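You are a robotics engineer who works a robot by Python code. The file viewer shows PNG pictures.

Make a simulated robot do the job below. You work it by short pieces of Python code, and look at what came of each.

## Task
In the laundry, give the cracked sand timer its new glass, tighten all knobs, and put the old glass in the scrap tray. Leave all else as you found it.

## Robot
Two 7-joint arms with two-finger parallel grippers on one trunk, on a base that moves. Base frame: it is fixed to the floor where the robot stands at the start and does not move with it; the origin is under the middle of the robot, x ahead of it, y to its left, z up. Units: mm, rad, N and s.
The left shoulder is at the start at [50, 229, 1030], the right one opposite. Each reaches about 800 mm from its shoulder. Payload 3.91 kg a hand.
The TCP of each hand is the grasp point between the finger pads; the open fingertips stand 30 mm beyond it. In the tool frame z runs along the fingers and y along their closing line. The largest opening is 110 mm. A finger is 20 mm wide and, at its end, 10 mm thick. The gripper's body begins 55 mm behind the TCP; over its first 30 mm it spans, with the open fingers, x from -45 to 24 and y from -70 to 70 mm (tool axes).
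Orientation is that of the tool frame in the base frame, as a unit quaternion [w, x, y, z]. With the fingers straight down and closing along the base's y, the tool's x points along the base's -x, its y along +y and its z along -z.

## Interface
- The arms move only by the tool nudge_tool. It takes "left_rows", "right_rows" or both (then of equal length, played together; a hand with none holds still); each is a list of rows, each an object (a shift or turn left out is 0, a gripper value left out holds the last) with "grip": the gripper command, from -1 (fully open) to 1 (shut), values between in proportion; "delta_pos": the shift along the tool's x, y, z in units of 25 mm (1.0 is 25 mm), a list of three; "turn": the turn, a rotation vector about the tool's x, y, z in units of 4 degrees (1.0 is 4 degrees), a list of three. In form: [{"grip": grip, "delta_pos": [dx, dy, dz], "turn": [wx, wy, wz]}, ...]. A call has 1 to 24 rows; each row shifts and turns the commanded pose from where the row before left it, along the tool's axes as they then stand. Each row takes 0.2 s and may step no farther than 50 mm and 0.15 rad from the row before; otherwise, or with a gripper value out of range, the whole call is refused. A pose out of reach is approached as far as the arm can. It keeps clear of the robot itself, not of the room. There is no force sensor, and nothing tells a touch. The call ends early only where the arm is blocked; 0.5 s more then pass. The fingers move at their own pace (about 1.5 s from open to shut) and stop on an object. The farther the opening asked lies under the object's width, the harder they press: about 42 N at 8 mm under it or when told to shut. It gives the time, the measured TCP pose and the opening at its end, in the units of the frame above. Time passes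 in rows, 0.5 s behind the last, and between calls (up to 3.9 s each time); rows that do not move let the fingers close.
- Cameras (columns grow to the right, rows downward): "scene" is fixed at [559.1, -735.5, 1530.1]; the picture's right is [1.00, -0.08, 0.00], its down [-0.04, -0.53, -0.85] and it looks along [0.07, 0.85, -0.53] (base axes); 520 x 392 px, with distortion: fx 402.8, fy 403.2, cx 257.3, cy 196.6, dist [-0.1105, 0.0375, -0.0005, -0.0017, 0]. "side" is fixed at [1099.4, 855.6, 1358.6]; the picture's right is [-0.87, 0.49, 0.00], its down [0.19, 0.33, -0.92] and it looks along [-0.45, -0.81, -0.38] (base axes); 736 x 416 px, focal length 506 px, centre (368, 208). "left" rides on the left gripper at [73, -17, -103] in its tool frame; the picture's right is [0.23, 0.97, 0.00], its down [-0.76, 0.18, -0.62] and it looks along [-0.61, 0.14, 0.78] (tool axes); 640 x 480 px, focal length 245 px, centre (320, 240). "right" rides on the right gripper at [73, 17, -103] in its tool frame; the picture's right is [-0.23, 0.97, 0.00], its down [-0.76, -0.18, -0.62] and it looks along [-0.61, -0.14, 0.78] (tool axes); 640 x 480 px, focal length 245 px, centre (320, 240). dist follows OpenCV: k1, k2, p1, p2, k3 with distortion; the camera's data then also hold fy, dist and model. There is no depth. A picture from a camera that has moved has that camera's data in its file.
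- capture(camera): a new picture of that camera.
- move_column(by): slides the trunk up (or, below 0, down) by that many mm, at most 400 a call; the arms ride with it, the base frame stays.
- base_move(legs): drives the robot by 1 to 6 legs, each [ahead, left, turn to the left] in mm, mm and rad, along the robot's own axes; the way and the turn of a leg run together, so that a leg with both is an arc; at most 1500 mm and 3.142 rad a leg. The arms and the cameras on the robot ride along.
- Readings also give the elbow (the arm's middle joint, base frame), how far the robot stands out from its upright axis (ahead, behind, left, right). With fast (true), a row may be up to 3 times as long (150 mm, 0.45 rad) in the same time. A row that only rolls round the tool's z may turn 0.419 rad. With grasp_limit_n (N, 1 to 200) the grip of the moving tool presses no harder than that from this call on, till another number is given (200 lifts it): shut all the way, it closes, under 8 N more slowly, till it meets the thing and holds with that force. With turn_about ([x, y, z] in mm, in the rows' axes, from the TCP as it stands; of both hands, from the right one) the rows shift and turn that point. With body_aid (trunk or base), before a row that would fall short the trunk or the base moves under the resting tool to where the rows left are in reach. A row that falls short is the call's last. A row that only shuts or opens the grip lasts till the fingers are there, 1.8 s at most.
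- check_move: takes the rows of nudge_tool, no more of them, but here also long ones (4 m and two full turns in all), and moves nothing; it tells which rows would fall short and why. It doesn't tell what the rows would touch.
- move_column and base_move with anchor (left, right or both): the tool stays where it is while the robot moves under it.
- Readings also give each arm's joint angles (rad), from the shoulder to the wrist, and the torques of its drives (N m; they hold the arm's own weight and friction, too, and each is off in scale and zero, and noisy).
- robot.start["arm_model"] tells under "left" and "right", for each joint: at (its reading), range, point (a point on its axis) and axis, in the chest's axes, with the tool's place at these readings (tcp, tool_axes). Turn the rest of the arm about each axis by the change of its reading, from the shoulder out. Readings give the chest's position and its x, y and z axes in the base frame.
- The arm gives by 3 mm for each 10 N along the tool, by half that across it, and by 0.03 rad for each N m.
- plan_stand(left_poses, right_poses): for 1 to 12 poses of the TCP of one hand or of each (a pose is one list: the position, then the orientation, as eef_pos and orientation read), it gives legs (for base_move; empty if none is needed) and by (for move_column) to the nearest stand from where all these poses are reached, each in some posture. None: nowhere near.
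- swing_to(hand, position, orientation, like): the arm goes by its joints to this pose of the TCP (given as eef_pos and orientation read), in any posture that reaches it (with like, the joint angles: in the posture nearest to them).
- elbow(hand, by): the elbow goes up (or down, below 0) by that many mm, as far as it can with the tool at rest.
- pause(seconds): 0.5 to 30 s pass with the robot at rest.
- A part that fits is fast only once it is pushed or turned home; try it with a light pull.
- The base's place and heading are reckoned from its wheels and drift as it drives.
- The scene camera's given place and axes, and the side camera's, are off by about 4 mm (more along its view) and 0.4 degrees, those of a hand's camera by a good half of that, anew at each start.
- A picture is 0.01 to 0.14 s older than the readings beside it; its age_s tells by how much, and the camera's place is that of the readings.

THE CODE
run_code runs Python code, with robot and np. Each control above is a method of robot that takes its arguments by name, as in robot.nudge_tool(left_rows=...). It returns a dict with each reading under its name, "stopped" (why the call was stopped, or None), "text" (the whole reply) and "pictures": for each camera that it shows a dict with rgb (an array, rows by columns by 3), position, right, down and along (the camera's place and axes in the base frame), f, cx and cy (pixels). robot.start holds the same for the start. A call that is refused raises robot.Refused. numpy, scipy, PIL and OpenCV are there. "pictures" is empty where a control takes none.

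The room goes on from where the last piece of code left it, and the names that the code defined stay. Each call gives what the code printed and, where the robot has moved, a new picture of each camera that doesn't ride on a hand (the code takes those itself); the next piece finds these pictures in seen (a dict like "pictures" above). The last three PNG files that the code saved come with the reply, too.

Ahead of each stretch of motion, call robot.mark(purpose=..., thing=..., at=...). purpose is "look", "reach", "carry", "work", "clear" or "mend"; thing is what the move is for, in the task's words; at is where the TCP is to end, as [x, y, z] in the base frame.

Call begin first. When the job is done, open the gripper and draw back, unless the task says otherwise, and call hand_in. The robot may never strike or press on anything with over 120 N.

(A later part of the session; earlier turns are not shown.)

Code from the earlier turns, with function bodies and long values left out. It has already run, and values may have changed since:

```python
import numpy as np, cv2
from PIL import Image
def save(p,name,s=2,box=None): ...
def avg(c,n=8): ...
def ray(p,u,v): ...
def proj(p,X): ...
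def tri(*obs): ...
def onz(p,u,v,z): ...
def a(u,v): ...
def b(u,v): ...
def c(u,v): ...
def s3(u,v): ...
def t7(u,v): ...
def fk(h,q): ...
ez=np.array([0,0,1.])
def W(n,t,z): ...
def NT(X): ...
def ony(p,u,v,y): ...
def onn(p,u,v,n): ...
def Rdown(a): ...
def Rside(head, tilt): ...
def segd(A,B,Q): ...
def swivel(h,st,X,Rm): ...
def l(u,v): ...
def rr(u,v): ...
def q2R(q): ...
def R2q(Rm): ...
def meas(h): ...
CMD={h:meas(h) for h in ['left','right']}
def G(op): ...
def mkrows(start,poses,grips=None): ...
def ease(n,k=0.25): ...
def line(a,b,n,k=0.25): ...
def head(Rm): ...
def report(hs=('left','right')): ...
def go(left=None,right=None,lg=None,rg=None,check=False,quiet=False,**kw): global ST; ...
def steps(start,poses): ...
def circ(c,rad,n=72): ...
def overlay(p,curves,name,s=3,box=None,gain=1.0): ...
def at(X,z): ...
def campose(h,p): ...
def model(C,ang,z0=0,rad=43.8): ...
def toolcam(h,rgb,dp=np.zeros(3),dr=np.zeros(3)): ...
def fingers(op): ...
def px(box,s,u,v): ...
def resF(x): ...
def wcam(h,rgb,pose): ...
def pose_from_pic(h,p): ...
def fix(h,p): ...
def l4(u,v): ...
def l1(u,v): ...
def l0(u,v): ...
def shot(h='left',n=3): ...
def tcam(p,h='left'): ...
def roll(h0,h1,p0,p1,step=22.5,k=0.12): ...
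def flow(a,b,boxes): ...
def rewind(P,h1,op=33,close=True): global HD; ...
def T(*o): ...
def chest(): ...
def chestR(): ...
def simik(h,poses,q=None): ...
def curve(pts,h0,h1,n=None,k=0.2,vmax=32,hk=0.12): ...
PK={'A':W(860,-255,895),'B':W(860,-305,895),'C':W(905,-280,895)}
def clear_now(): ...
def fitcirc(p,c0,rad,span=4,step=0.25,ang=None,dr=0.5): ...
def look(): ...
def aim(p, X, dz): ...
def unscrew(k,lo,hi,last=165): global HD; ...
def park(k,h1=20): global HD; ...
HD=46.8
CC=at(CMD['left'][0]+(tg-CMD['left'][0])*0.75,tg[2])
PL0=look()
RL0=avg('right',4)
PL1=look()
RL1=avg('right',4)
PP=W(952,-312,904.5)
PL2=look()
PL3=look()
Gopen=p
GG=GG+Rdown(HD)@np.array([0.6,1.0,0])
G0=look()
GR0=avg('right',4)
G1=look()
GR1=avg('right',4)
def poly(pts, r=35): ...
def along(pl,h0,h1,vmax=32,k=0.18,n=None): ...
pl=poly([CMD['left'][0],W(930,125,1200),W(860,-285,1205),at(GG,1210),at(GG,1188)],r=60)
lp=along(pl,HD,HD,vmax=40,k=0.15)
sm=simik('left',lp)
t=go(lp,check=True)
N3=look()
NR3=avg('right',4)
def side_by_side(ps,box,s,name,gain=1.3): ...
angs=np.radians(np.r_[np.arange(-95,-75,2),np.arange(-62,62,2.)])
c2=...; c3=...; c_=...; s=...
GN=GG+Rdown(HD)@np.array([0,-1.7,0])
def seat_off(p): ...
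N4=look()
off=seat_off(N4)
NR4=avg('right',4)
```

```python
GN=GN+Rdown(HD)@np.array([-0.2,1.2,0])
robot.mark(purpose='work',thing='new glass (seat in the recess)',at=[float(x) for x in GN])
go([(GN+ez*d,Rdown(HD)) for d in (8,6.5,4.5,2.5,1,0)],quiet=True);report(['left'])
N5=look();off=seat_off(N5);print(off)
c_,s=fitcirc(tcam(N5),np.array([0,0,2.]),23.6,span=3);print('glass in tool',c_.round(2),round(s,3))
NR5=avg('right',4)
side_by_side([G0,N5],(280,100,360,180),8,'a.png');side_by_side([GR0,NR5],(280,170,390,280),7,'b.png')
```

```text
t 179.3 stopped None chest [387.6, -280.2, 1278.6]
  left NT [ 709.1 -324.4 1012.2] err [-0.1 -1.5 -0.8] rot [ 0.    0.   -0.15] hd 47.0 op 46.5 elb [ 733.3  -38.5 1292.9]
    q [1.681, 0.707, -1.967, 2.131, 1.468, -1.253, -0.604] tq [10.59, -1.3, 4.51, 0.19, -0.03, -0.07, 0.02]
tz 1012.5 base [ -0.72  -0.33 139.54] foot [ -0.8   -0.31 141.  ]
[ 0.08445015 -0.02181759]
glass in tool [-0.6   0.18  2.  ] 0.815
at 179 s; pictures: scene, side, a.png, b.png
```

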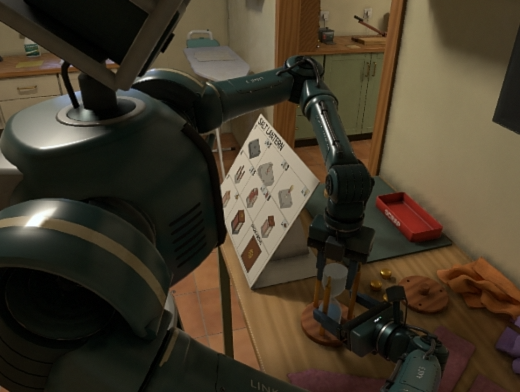

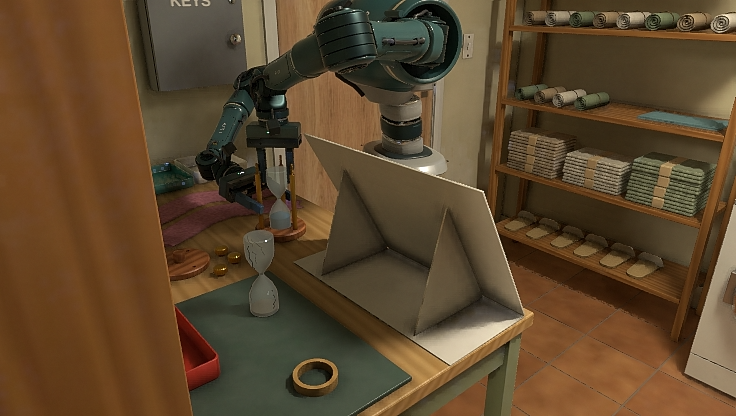

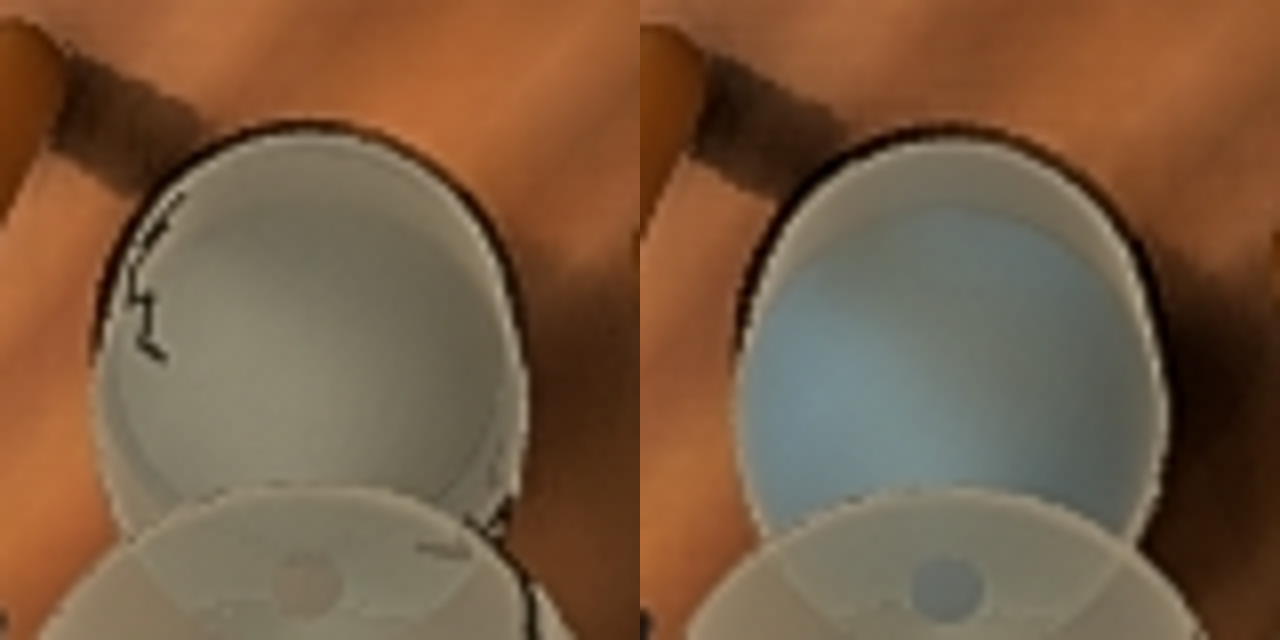

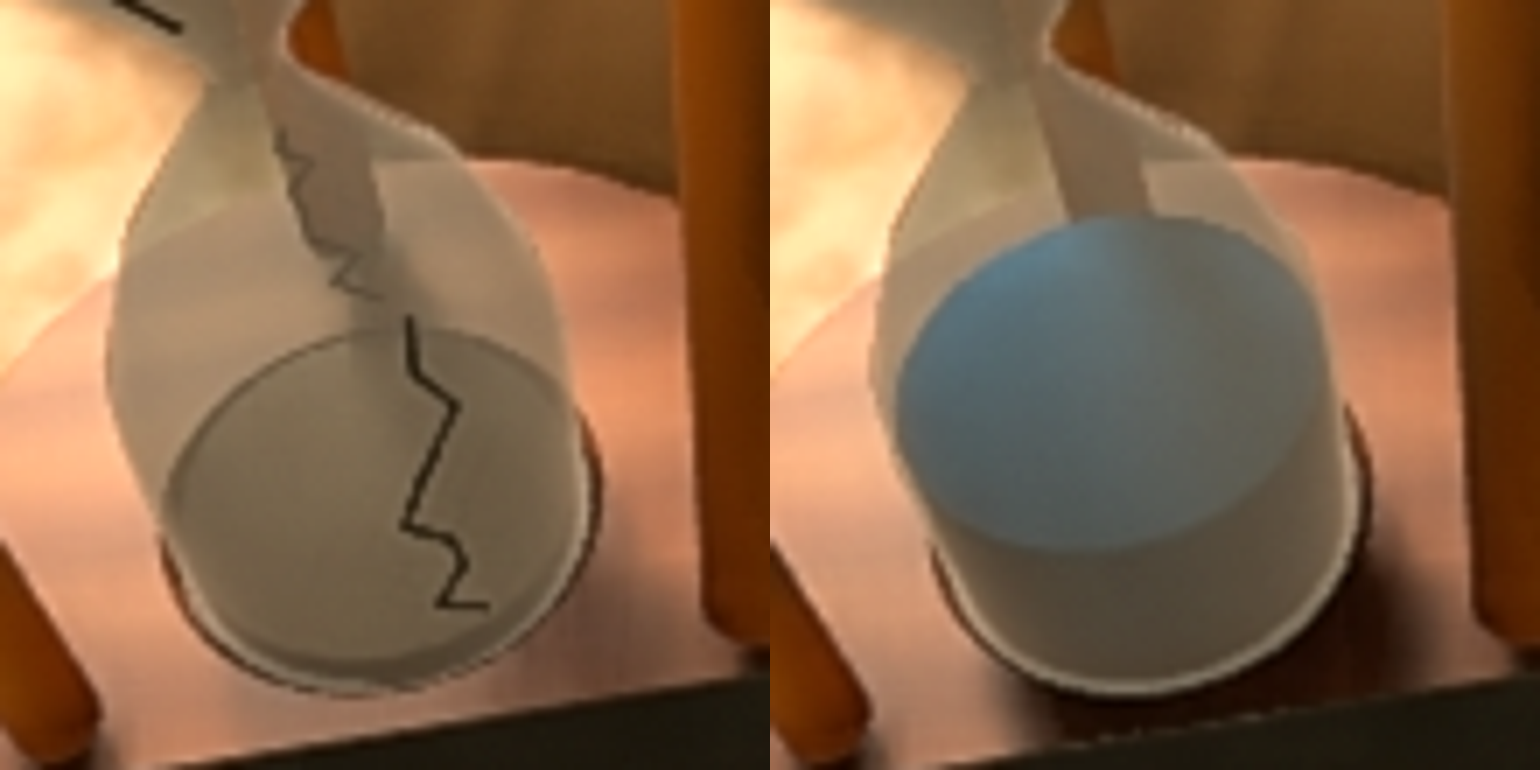

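```python
robot.mark(purpose='clear',thing='new glass',at=[float(x) for x in at(GN,1075)])
go([CMD['left']],lg=[G(61)],quiet=True,grasp_limit_n=200);report(['left'])
N6=look()
robot.mark(purpose='reach',thing='top plate',at=[float(x) for x in PP])
PPn=W(951.5,-312,906)
pl=poly([CMD['left'][0],at(GN,1105),W(900,-312,1095),at(PPn,1010),at(PPn,930)],r=35)
lp=along(pl,HD,HD,vmax=34,k=0.15)
sm=simik('left',lp);print(len(lp),[round(o[2]) for o in sm],[NT(x[0]).round().astype(int).tolist() for x in lp])
assert min(o[2] for o in sm)>20
go(lp,lg=[None]*5+[G(34)]*(len(lp)-5),quiet=True);report(['left']);print('clear',clear_now())
p=look();P4=p
tz=(p['pose'][0][2]+meas('left')[0][2])/2;print(tz)
c_,s=fitcirc(tcam(p),np.array([0,0,tz-904.6+36]),58,span=4);print('plate in tool',c_.round(2),s)
overlay(tcam(p),[circ(c_,58)],'b.png',4,(170,40,470,320),1.5)
NR6=avg('right',4);side_by_side([RL1,NR6],(190,0,420,280),3.4,'a.png')
```

```text
t 179.8 stopped None chest [387.6, -280.2, 1278.6]
  left NT [ 709.1 -324.5 1012.1] err [-0.2 -1.6 -0.9] rot [ 0.    0.   -0.15] hd 47.0 op 61.5 elb [ 733.3  -38.5 1292.9]
    q [1.681, 0.707, -1.965, 2.131, 1.468, -1.253, -0.602] tq [11.15, -0.66, 4.53, 0.79, -0.11, -0.01, 0.05]
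15 [86, 106, 131, 144, 143, 143, 140, 136, 129, 115, 99, 82, 64, 50, 43] [[709, -323, 1025], [709, -323, 1052], [711, -323, 1085], [736, -321, 1103], [769, -320, 1102], [802, -318, 1100], [835, -316, 1098], [868, -314, 1097], [899, -312, 1086], [920, -312, 1061], [937, -312, 1033], [949, -312, 1002], [952, -312, 969], [952, -312, 942], [952, -312, 930]]
t 183.2 stopped None chest [387.6, -280.7, 1274.3]
  left NT [ 951.2 -312.8  928.1] err [-0.3 -0.8 -1.9] rot [ 0.    0.   -0.15] hd 47.0 op 33.4 elb [ 747.8 -119.5 1229.7]
    q [1.435, 0.438, -1.895, 0.97, 1.688, -1.185, -1.497] tq [16.46, 0.33, 3.73, -0.54, -0.19, 0.07, 0.1]
clear 40
928.1348597641336
plate in tool [ 1.07  0.74 59.53] 0.5256322069710884
at 183 s; pictures: scene, side, b.png, a.png
```

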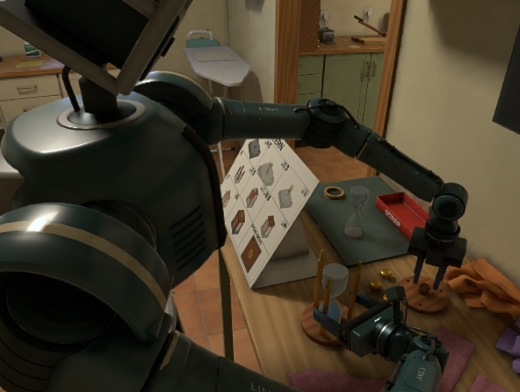

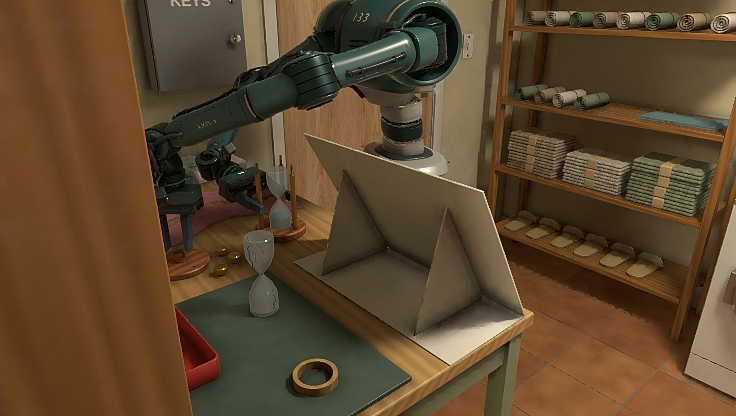

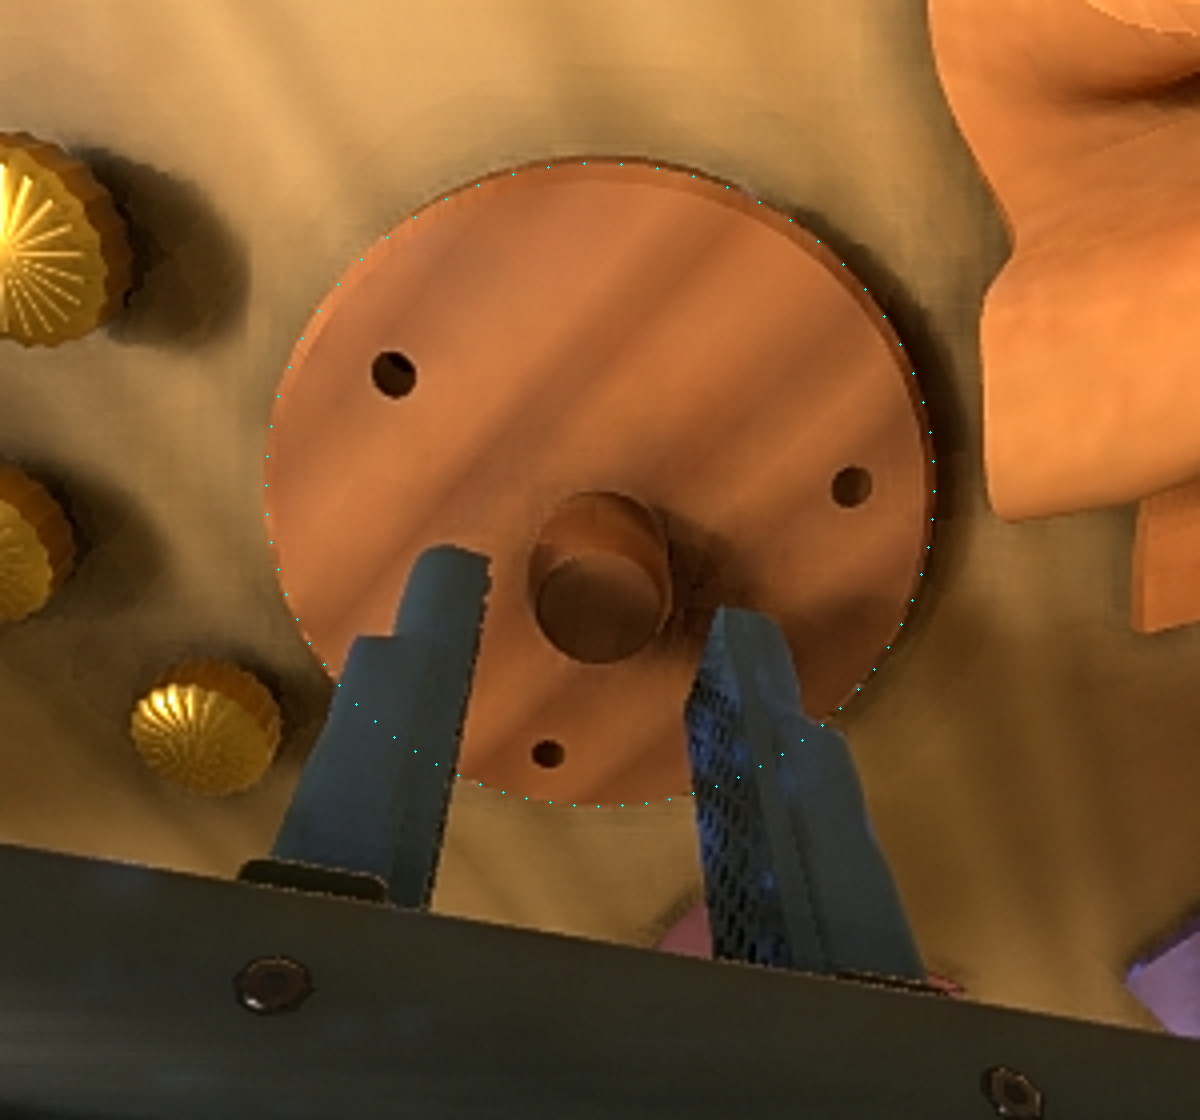

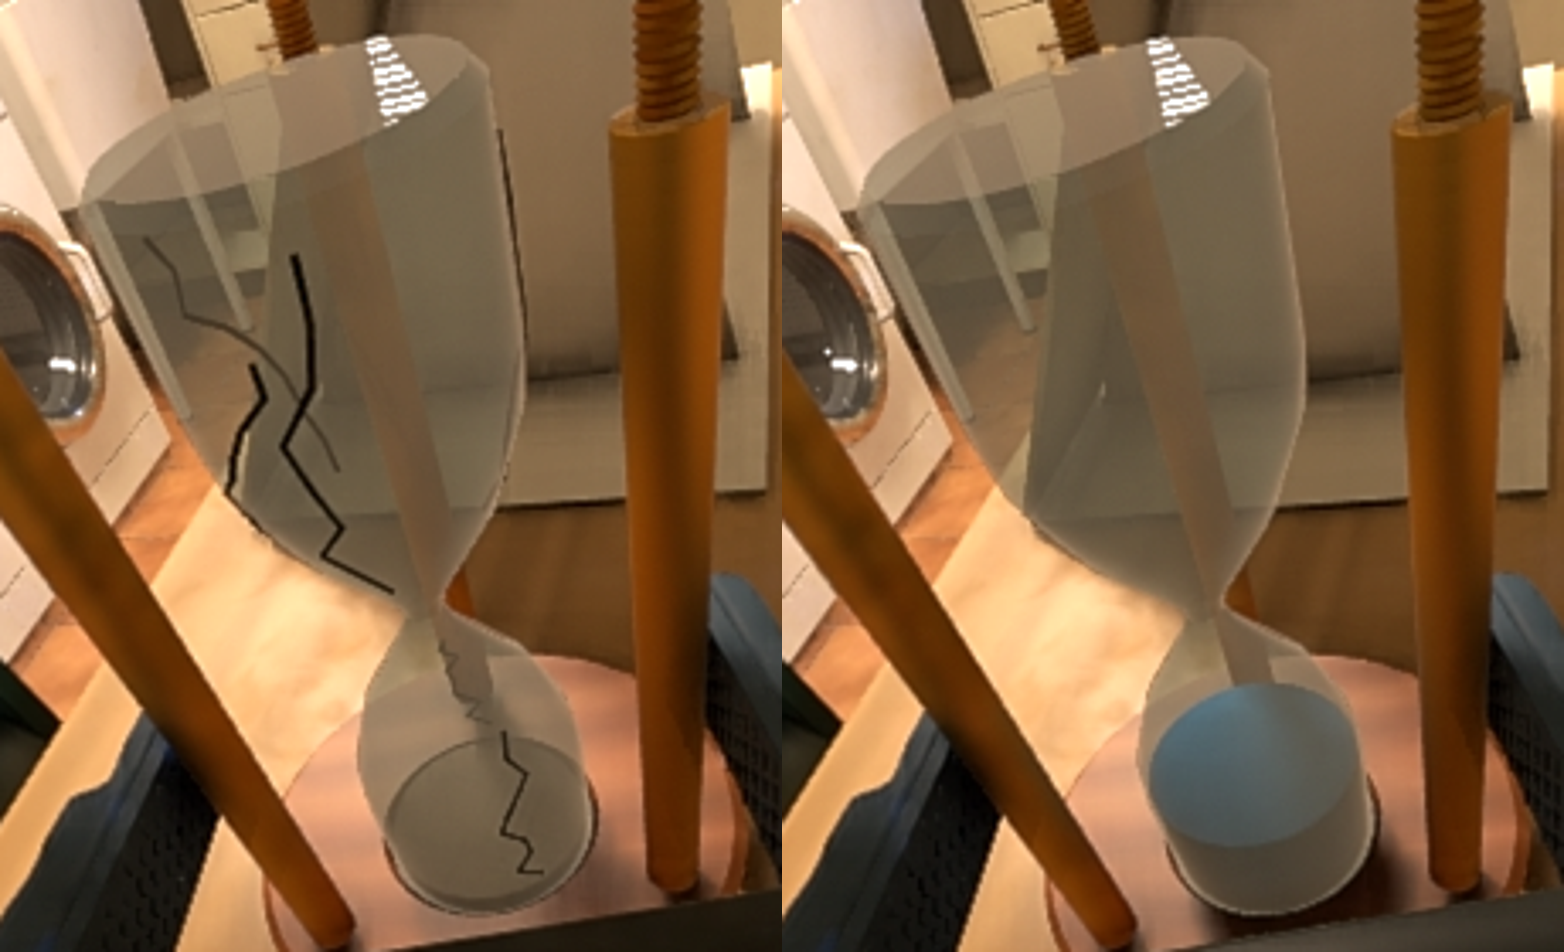

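```python
PPn=PPn+Rdown(HD)@np.array([0.4,0.5,0])
go(line(CMD['left'],(PPn,Rdown(HD)),4)+[(PPn,Rdown(HD))],lg=[None]*4+[G(8)],quiet=True);report(['left']);print('clear',clear_now())
P5=look()
def holes(p,z=33.5):
    o=[]
    for a in (-60,60,180):
        c0=np.array([44*np.cos(np.radians(a)),44*np.sin(np.radians(a)),z])
        c_,s=fitcirc(tcam(p),c0,3.7,span=2.5,dr=0.5);o.append(c_)
    o=np.array(o);c=o.mean(0);d=o-c
    ang=np.mean([(np.degrees(np.arctan2(v[1],v[0]))-a+180)%360-180 for v,a in zip(d,(-60,60,180))])
    return c.round(2),round(ang,2),np.linalg.norm(d,axis=1).round(2)
for nm,p in [('PL1',PL1),('PL2',PL2),('PL3',PL3),('P5',P5)]:print(nm,holes(p))
side_by_side([PL1,P5],(215,75,425,275),3.7,'a.png')
```

```text
t 185.1 stopped None chest [387.5, -280.6, 1274.3]
  left NT [ 953.5 -312.5  905.7] err [ 1.3 -0.5 -0.3] rot [-0.1  -0.06 -0.15] hd 47.0 op 22.6 elb [ 742.1 -129.4 1214. ]
    q [1.381, 0.407, -1.887, 0.901, 1.679, -1.155, -1.529] tq [15.87, -0.26, 3.83, -1.06, 0.0, -0.11, -0.01]
clear 24
PL1 (array([-0.19,  0.09, 33.5 ]), np.float64(0.44), array([44.22, 44.22, 44.18]))
PL2 (array([-0.27,  0.04, 33.5 ]), np.float64(0.45), array([44.18, 44.32, 44.14]))
PL3 (array([-0.84, -0.67, 33.5 ]), np.float64(0.38), array([44.66, 44.79, 44.65]))
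P5 (array([-0.47,  0.13, 33.5 ]), np.float64(0.22), array([44.36, 44.42, 44.37]))
at 185 s; pictures: scene, side, a.png
```

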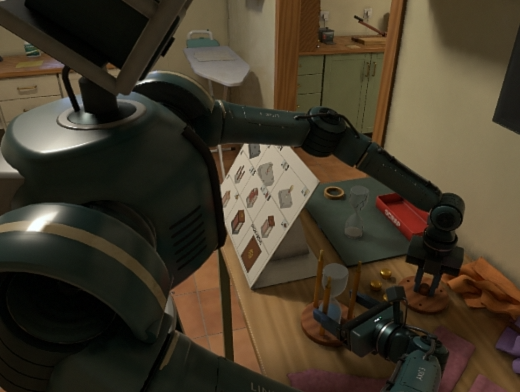

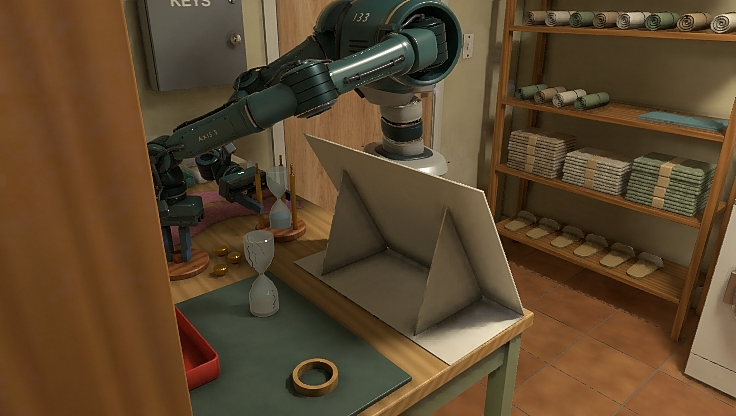

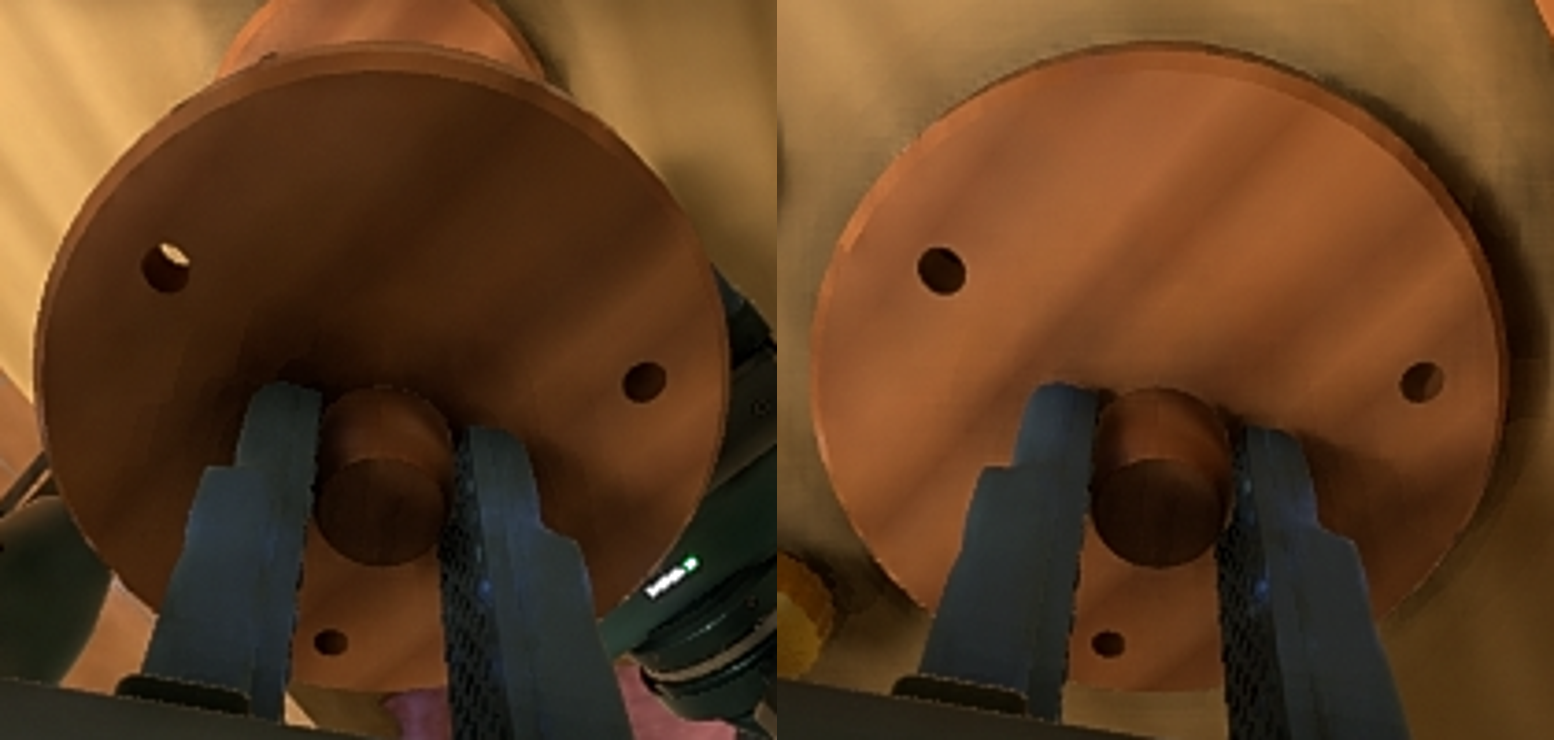

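```python
robot.mark(purpose='carry',thing='top plate',at=[float(x) for x in CC])
pl=poly([CMD['left'][0],at(PPn,1010),W(905,-312,1108),at(CC,1112),CC+ez*40],r=35)
lp=along(pl,HD,HD,vmax=34,k=0.15)+[(CC+ez*d,Rdown(HD)) for d in (35,32,32)]
sm=simik('left',lp);print(len(lp),[round(o[2]) for o in sm],[NT(x[0]).round().astype(int).tolist() for x in lp])
go(lp,quiet=True);report(['left'])
angs2=np.radians(np.arange(-48,48,1.5))
def plate_off(p,tz=None):
    if tz is None: tz=(p['pose'][0][2]+meas('left')[0][2])/2
    c_,s=fitcirc(tcam(p),np.array([0,0,tz-873]),58,span=3,ang=angs2,dr=0.8)
    h=holes(p);print('tz',round(tz,1),'base',c_.round(2),round(s,2),'holes',h[:2]);return (c_-h[0])[:2]
print(plate_off(PL1,1086.4))
P6=look();print(plate_off(P6))
print('flow',flow(PL1,P6,[(285,55,350,82),(385,225,460,260),(170,190,200,240)]))
side_by_side([PL1,P6],(200,50,460,290),3,'a.png')
save(avg('side',4),'c.png',10,(240,135,320,200))
```

```text
17 [33, 49, 67, 85, 101, 117, 130, 137, 141, 144, 147, 149, 147, 138, 134, 132, 132] [[952, -312, 919], [952, -312, 947], [952, -312, 980], [947, -312, 1013], [936, -312, 1044], [921, -312, 1074], [901, -312, 1100], [870, -314, 1109], [837, -316, 1109], [804, -318, 1110], [771, -320, 1111], [738, -321, 1111], [710, -323, 1107], [708, -323, 1095], [708, -323, 1090], [708, -323, 1087], [708, -323, 1087]]
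t 188.7 stopped None chest [389.0, -280.1, 1275.8]
  left NT [ 708.2 -323.1 1084.8] err [ 0.2 -0.  -2. ] rot [ 0.    0.   -0.15] hd 47.0 op 22.6 elb [ 720.6  -27.4 1333.8]
    q [1.838, 0.738, -1.869, 2.168, 1.67, -1.365, -0.637] tq [11.44, -1.2, 4.99, -0.3, -0.04, -0.08, 0.09]
tz 1086.4 base [ 2.100e-01 -2.300e+00  2.134e+02] 0.69 holes (array([-0.19,  0.09, 33.5 ]), np.float64(0.44))
[ 0.39871391 -2.38952641]
tz 1084.7 base [  0.51  -0.81 211.73] 0.68 holes (array([-0.48,  0.15, 33.5 ]), np.float64(0.23))
[ 0.98556641 -0.95532227]
flow [(1.54, 0.05, 0.99), (1.27, 0.31, 0.98), (0.87, 0.18, 0.98)]
at 189 s; pictures: scene, side, a.png, c.png
```

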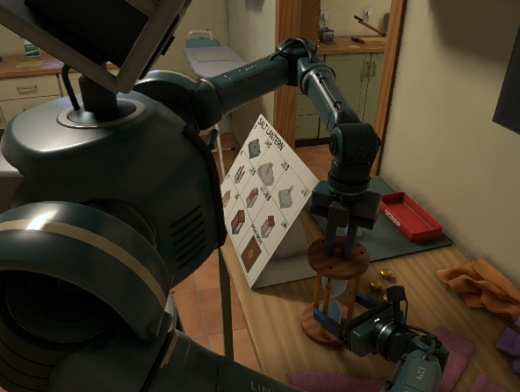

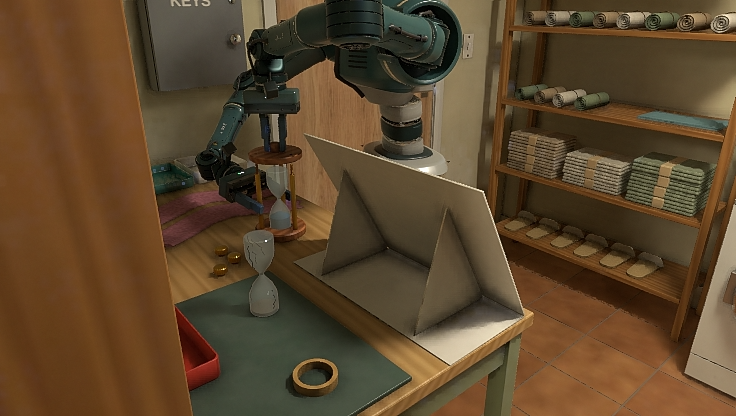

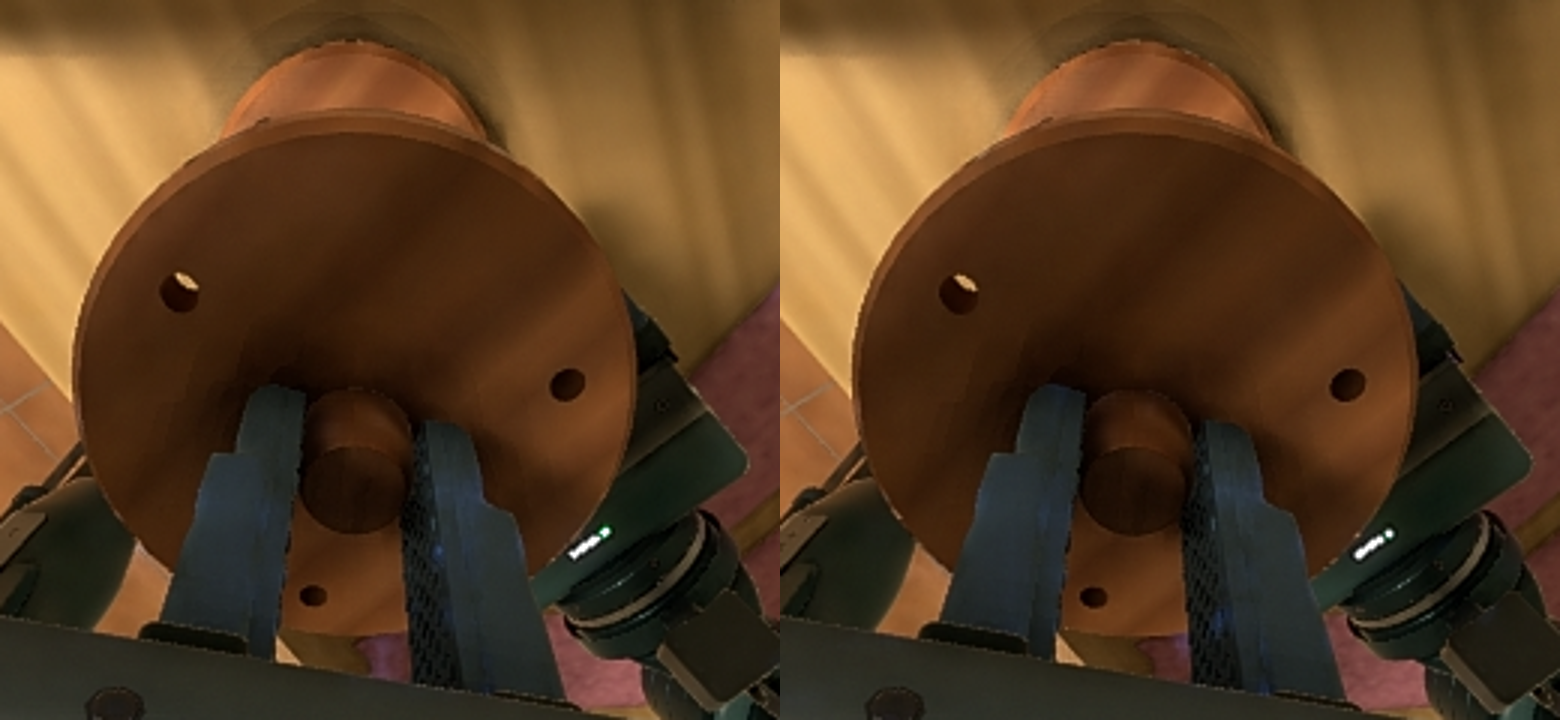

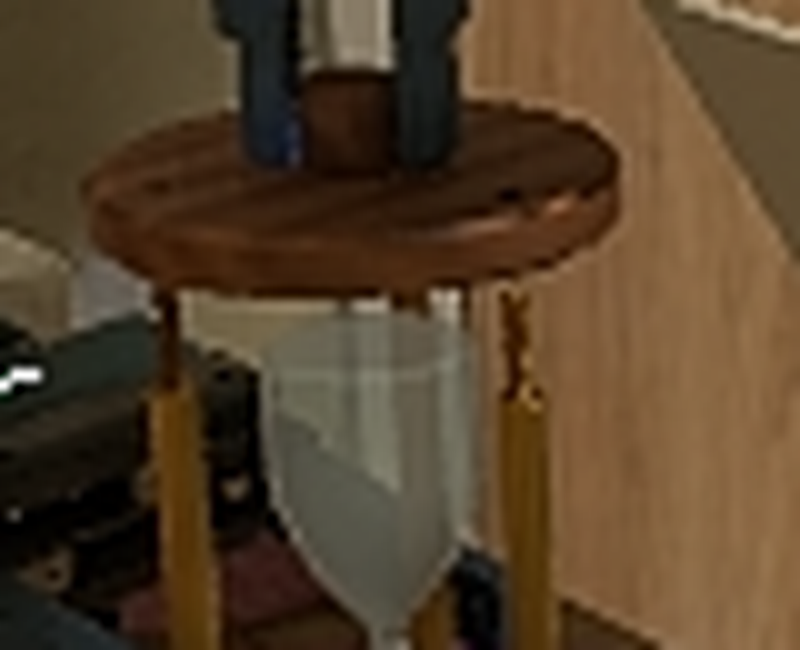

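```python
c0,s=fitcirc(tcam(PL0),np.array([0,0,1054.2-873]),58,span=3,ang=angs2,dr=0.8);print('seated ref base',c0.round(2))
robot.mark(purpose='work',thing='top plate (onto the studs)',at=[float(x) for x in CC])
CP=CC+Rdown(HD)@np.array([0.4,0,0])
go([(CP+ez*d,Rdown(HD)) for d in (30,28,26,24,22,20)],quiet=True);report(['left'])
P7=look();print(plate_off(P7))
side_by_side([P6,P7],(200,50,460,290),3,'a.png')
save(avg('right',3),'b.png',1.6)
```

```text
seated ref base [  0.34  -1.08 181.2 ]
t 190.2 stopped None chest [389.0, -280.1, 1275.8]
  left NT [ 708.  -323.8 1073.1] err [-0.3 -1.  -1.7] rot [-0.1  -0.06 -0.15] hd 47.0 op 22.6 elb [ 721.6  -27.8 1331.7]
    q [1.813, 0.735, -1.881, 2.168, 1.639, -1.349, -0.63] tq [10.95, -1.52, 4.75, -0.43, -0.13, 0.03, 0.08]
tz 1073.5 base [  0.57  -0.72 200.46] 0.67 holes (array([-0.48,  0.15, 33.5 ]), np.float64(0.22))
[ 1.05460976 -0.86689892]
at 190 s; pictures: scene, side, a.png, b.png
```

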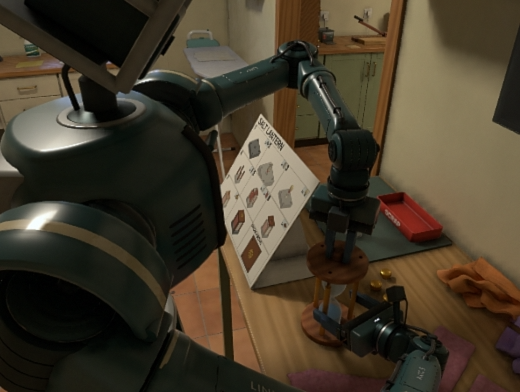

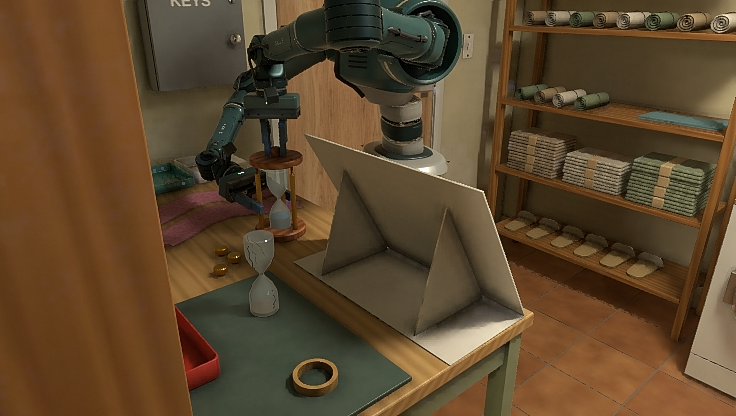

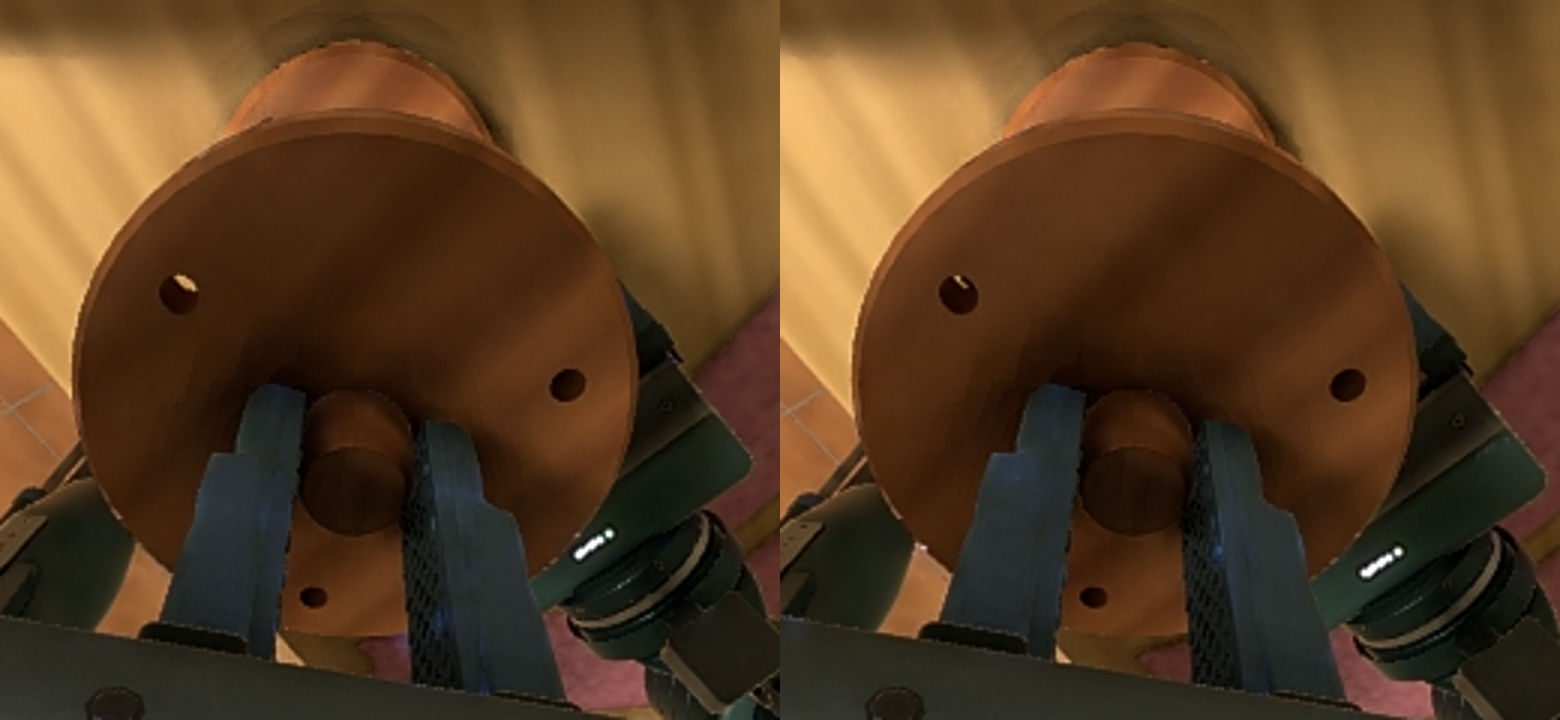

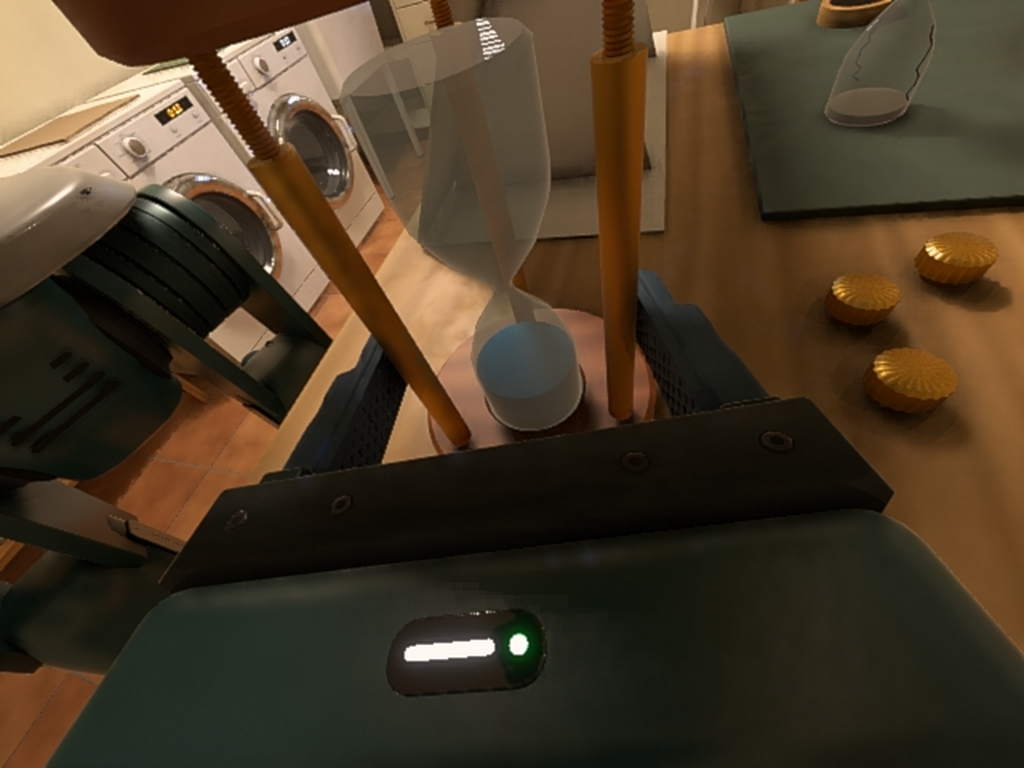

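```python
go([(CP+ez*d,Rdown(HD)) for d in (17,13,9,6,4,2,0.5,-1.0)],quiet=True);report(['left'])
P8=look();RP8=avg('right',4)
side_by_side([PL0,P8],(200,50,460,290),3,'a.png')
side_by_side([RL0,RP8],(80,0,450,290),2.1,'b.png')
print('plate edge vs before',flow(RL0,RP8,[(90,50,150,135),(380,10,445,80)]))
```

```text
t 192.0 stopped None chest [388.1, -280.5, 1279.0]
  left NT [ 708.9 -324.2 1053.8] err [ 0.6 -1.3 -0. ] rot [-0.1  -0.06 -0.15] hd 47.0 op 22.6 elb [ 729.3  -33.6 1324.9]
    q [1.778, 0.723, -1.925, 2.161, 1.581, -1.306, -0.618] tq [10.43, -1.62, 4.26, -0.35, -0.15, -0.09, 0.08]
plate edge vs before [(-0.77, -1.59, 0.96), (-0.54, -0.94, 0.99)]
at 192 s; pictures: scene, side, a.png, b.png
```

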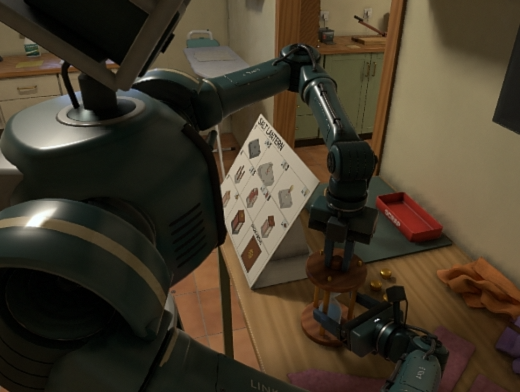

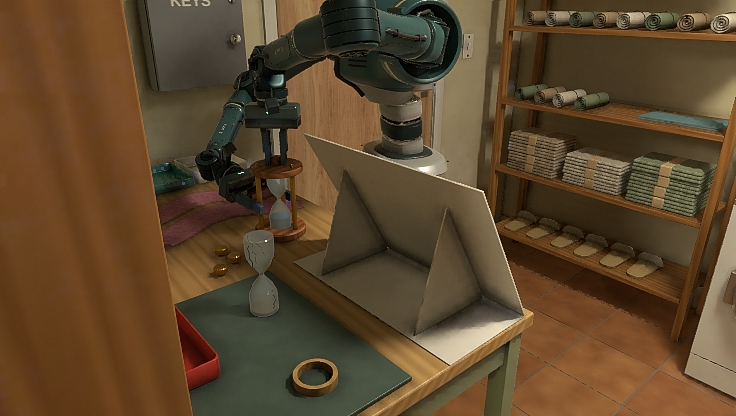

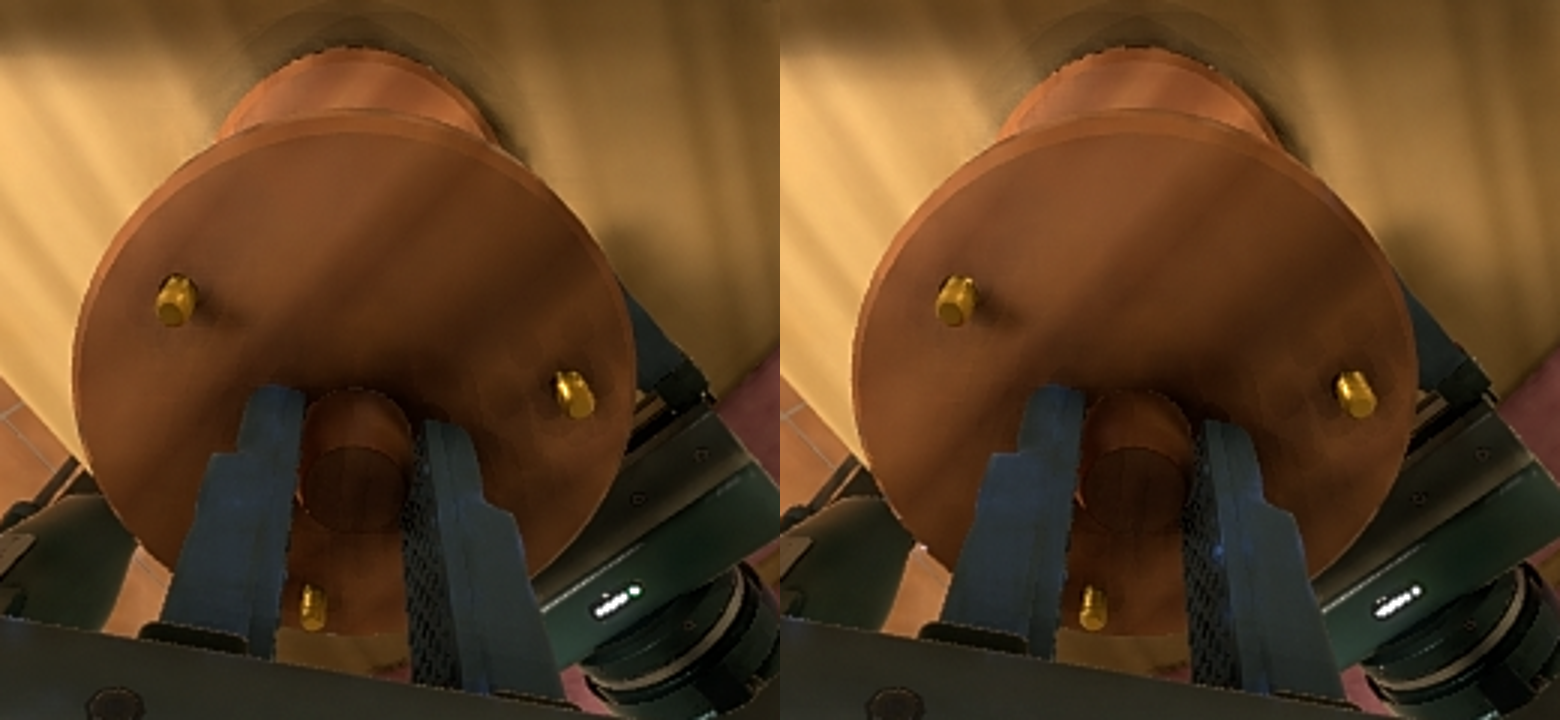

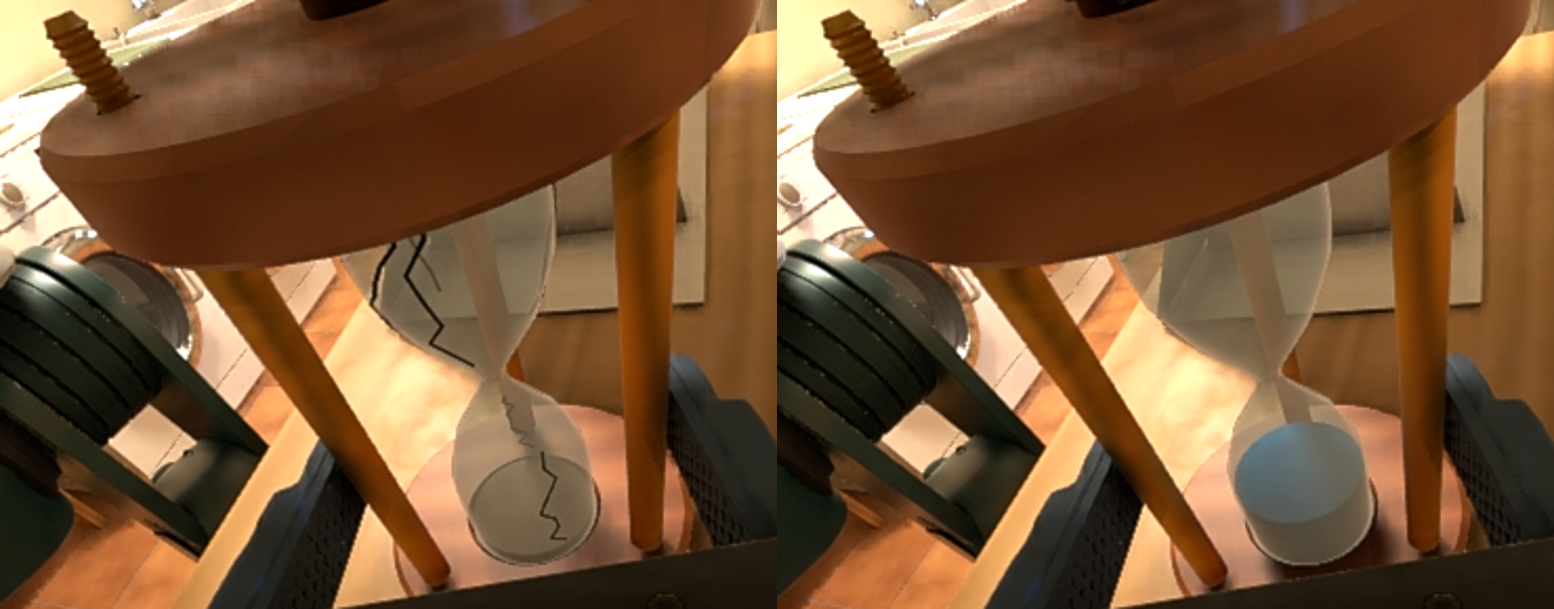

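```python
robot.mark(purpose='clear',thing='top plate',at=[float(x) for x in CP])
go([(CP+ez*0.5,Rdown(HD))]*2,lg=[None,G(34)],quiet=True)
def fetch(k,h1,frm):
    global HD
    X=at(PK[k],894.0)
    robot.mark(purpose='reach',thing='knob %d'%('ABC'.index(k)+1),at=[float(x) for x in X])
    pl=poly([CMD['left'][0],at(frm,1100),at(X,1100),at(X,918)],r=45)
    lp=along(pl,HD,h1,vmax=34,k=0.15)
    sm=simik('left',lp+[(X,Rdown(h1))]);cl=[round(o[2]) for o in sm];print(len(lp),cl[-1],sm[-1][0].round(2))
    assert min(cl)>20
    go(lp,quiet=True);HD=h1;report(['left']);print('clear',clear_now())
    p=look();tz=(p['pose'][0][2]+meas('left')[0][2])/2
    c_,s=fitcirc(tcam(p),np.array([0,0,tz-876.3]),13.0,span=4);print('knob in tool',c_.round(2),round(s,2))
    overlay(tcam(p),[circ(c_,13)],'b.png',5,(230,130,410,290),1.5)
    return X,c_
X,c_=fetch('A',55,CP)
```

```text
12 28 [ 1.45  0.72 -2.03  1.49  1.51 -1.03 -1.07]
t 195.5 stopped None chest [388.8, -280.2, 1274.8]
  left NT [ 860.2 -254.4  917.2] err [ 0.2  0.6 -0.8] rot [0.23 0.28 0.19] hd 54.8 op 33.3 elb [ 728.5  -27.1 1247.7]
    q [1.491, 0.744, -2.002, 1.539, 1.517, -1.089, -1.066] tq [13.42, 0.44, 4.7, 0.37, -0.2, 0.03, 0.11]
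clear 38
knob in tool [-0.59 -0.11 41.15] 0.93
at 196 s; pictures: scene, side, b.png
```

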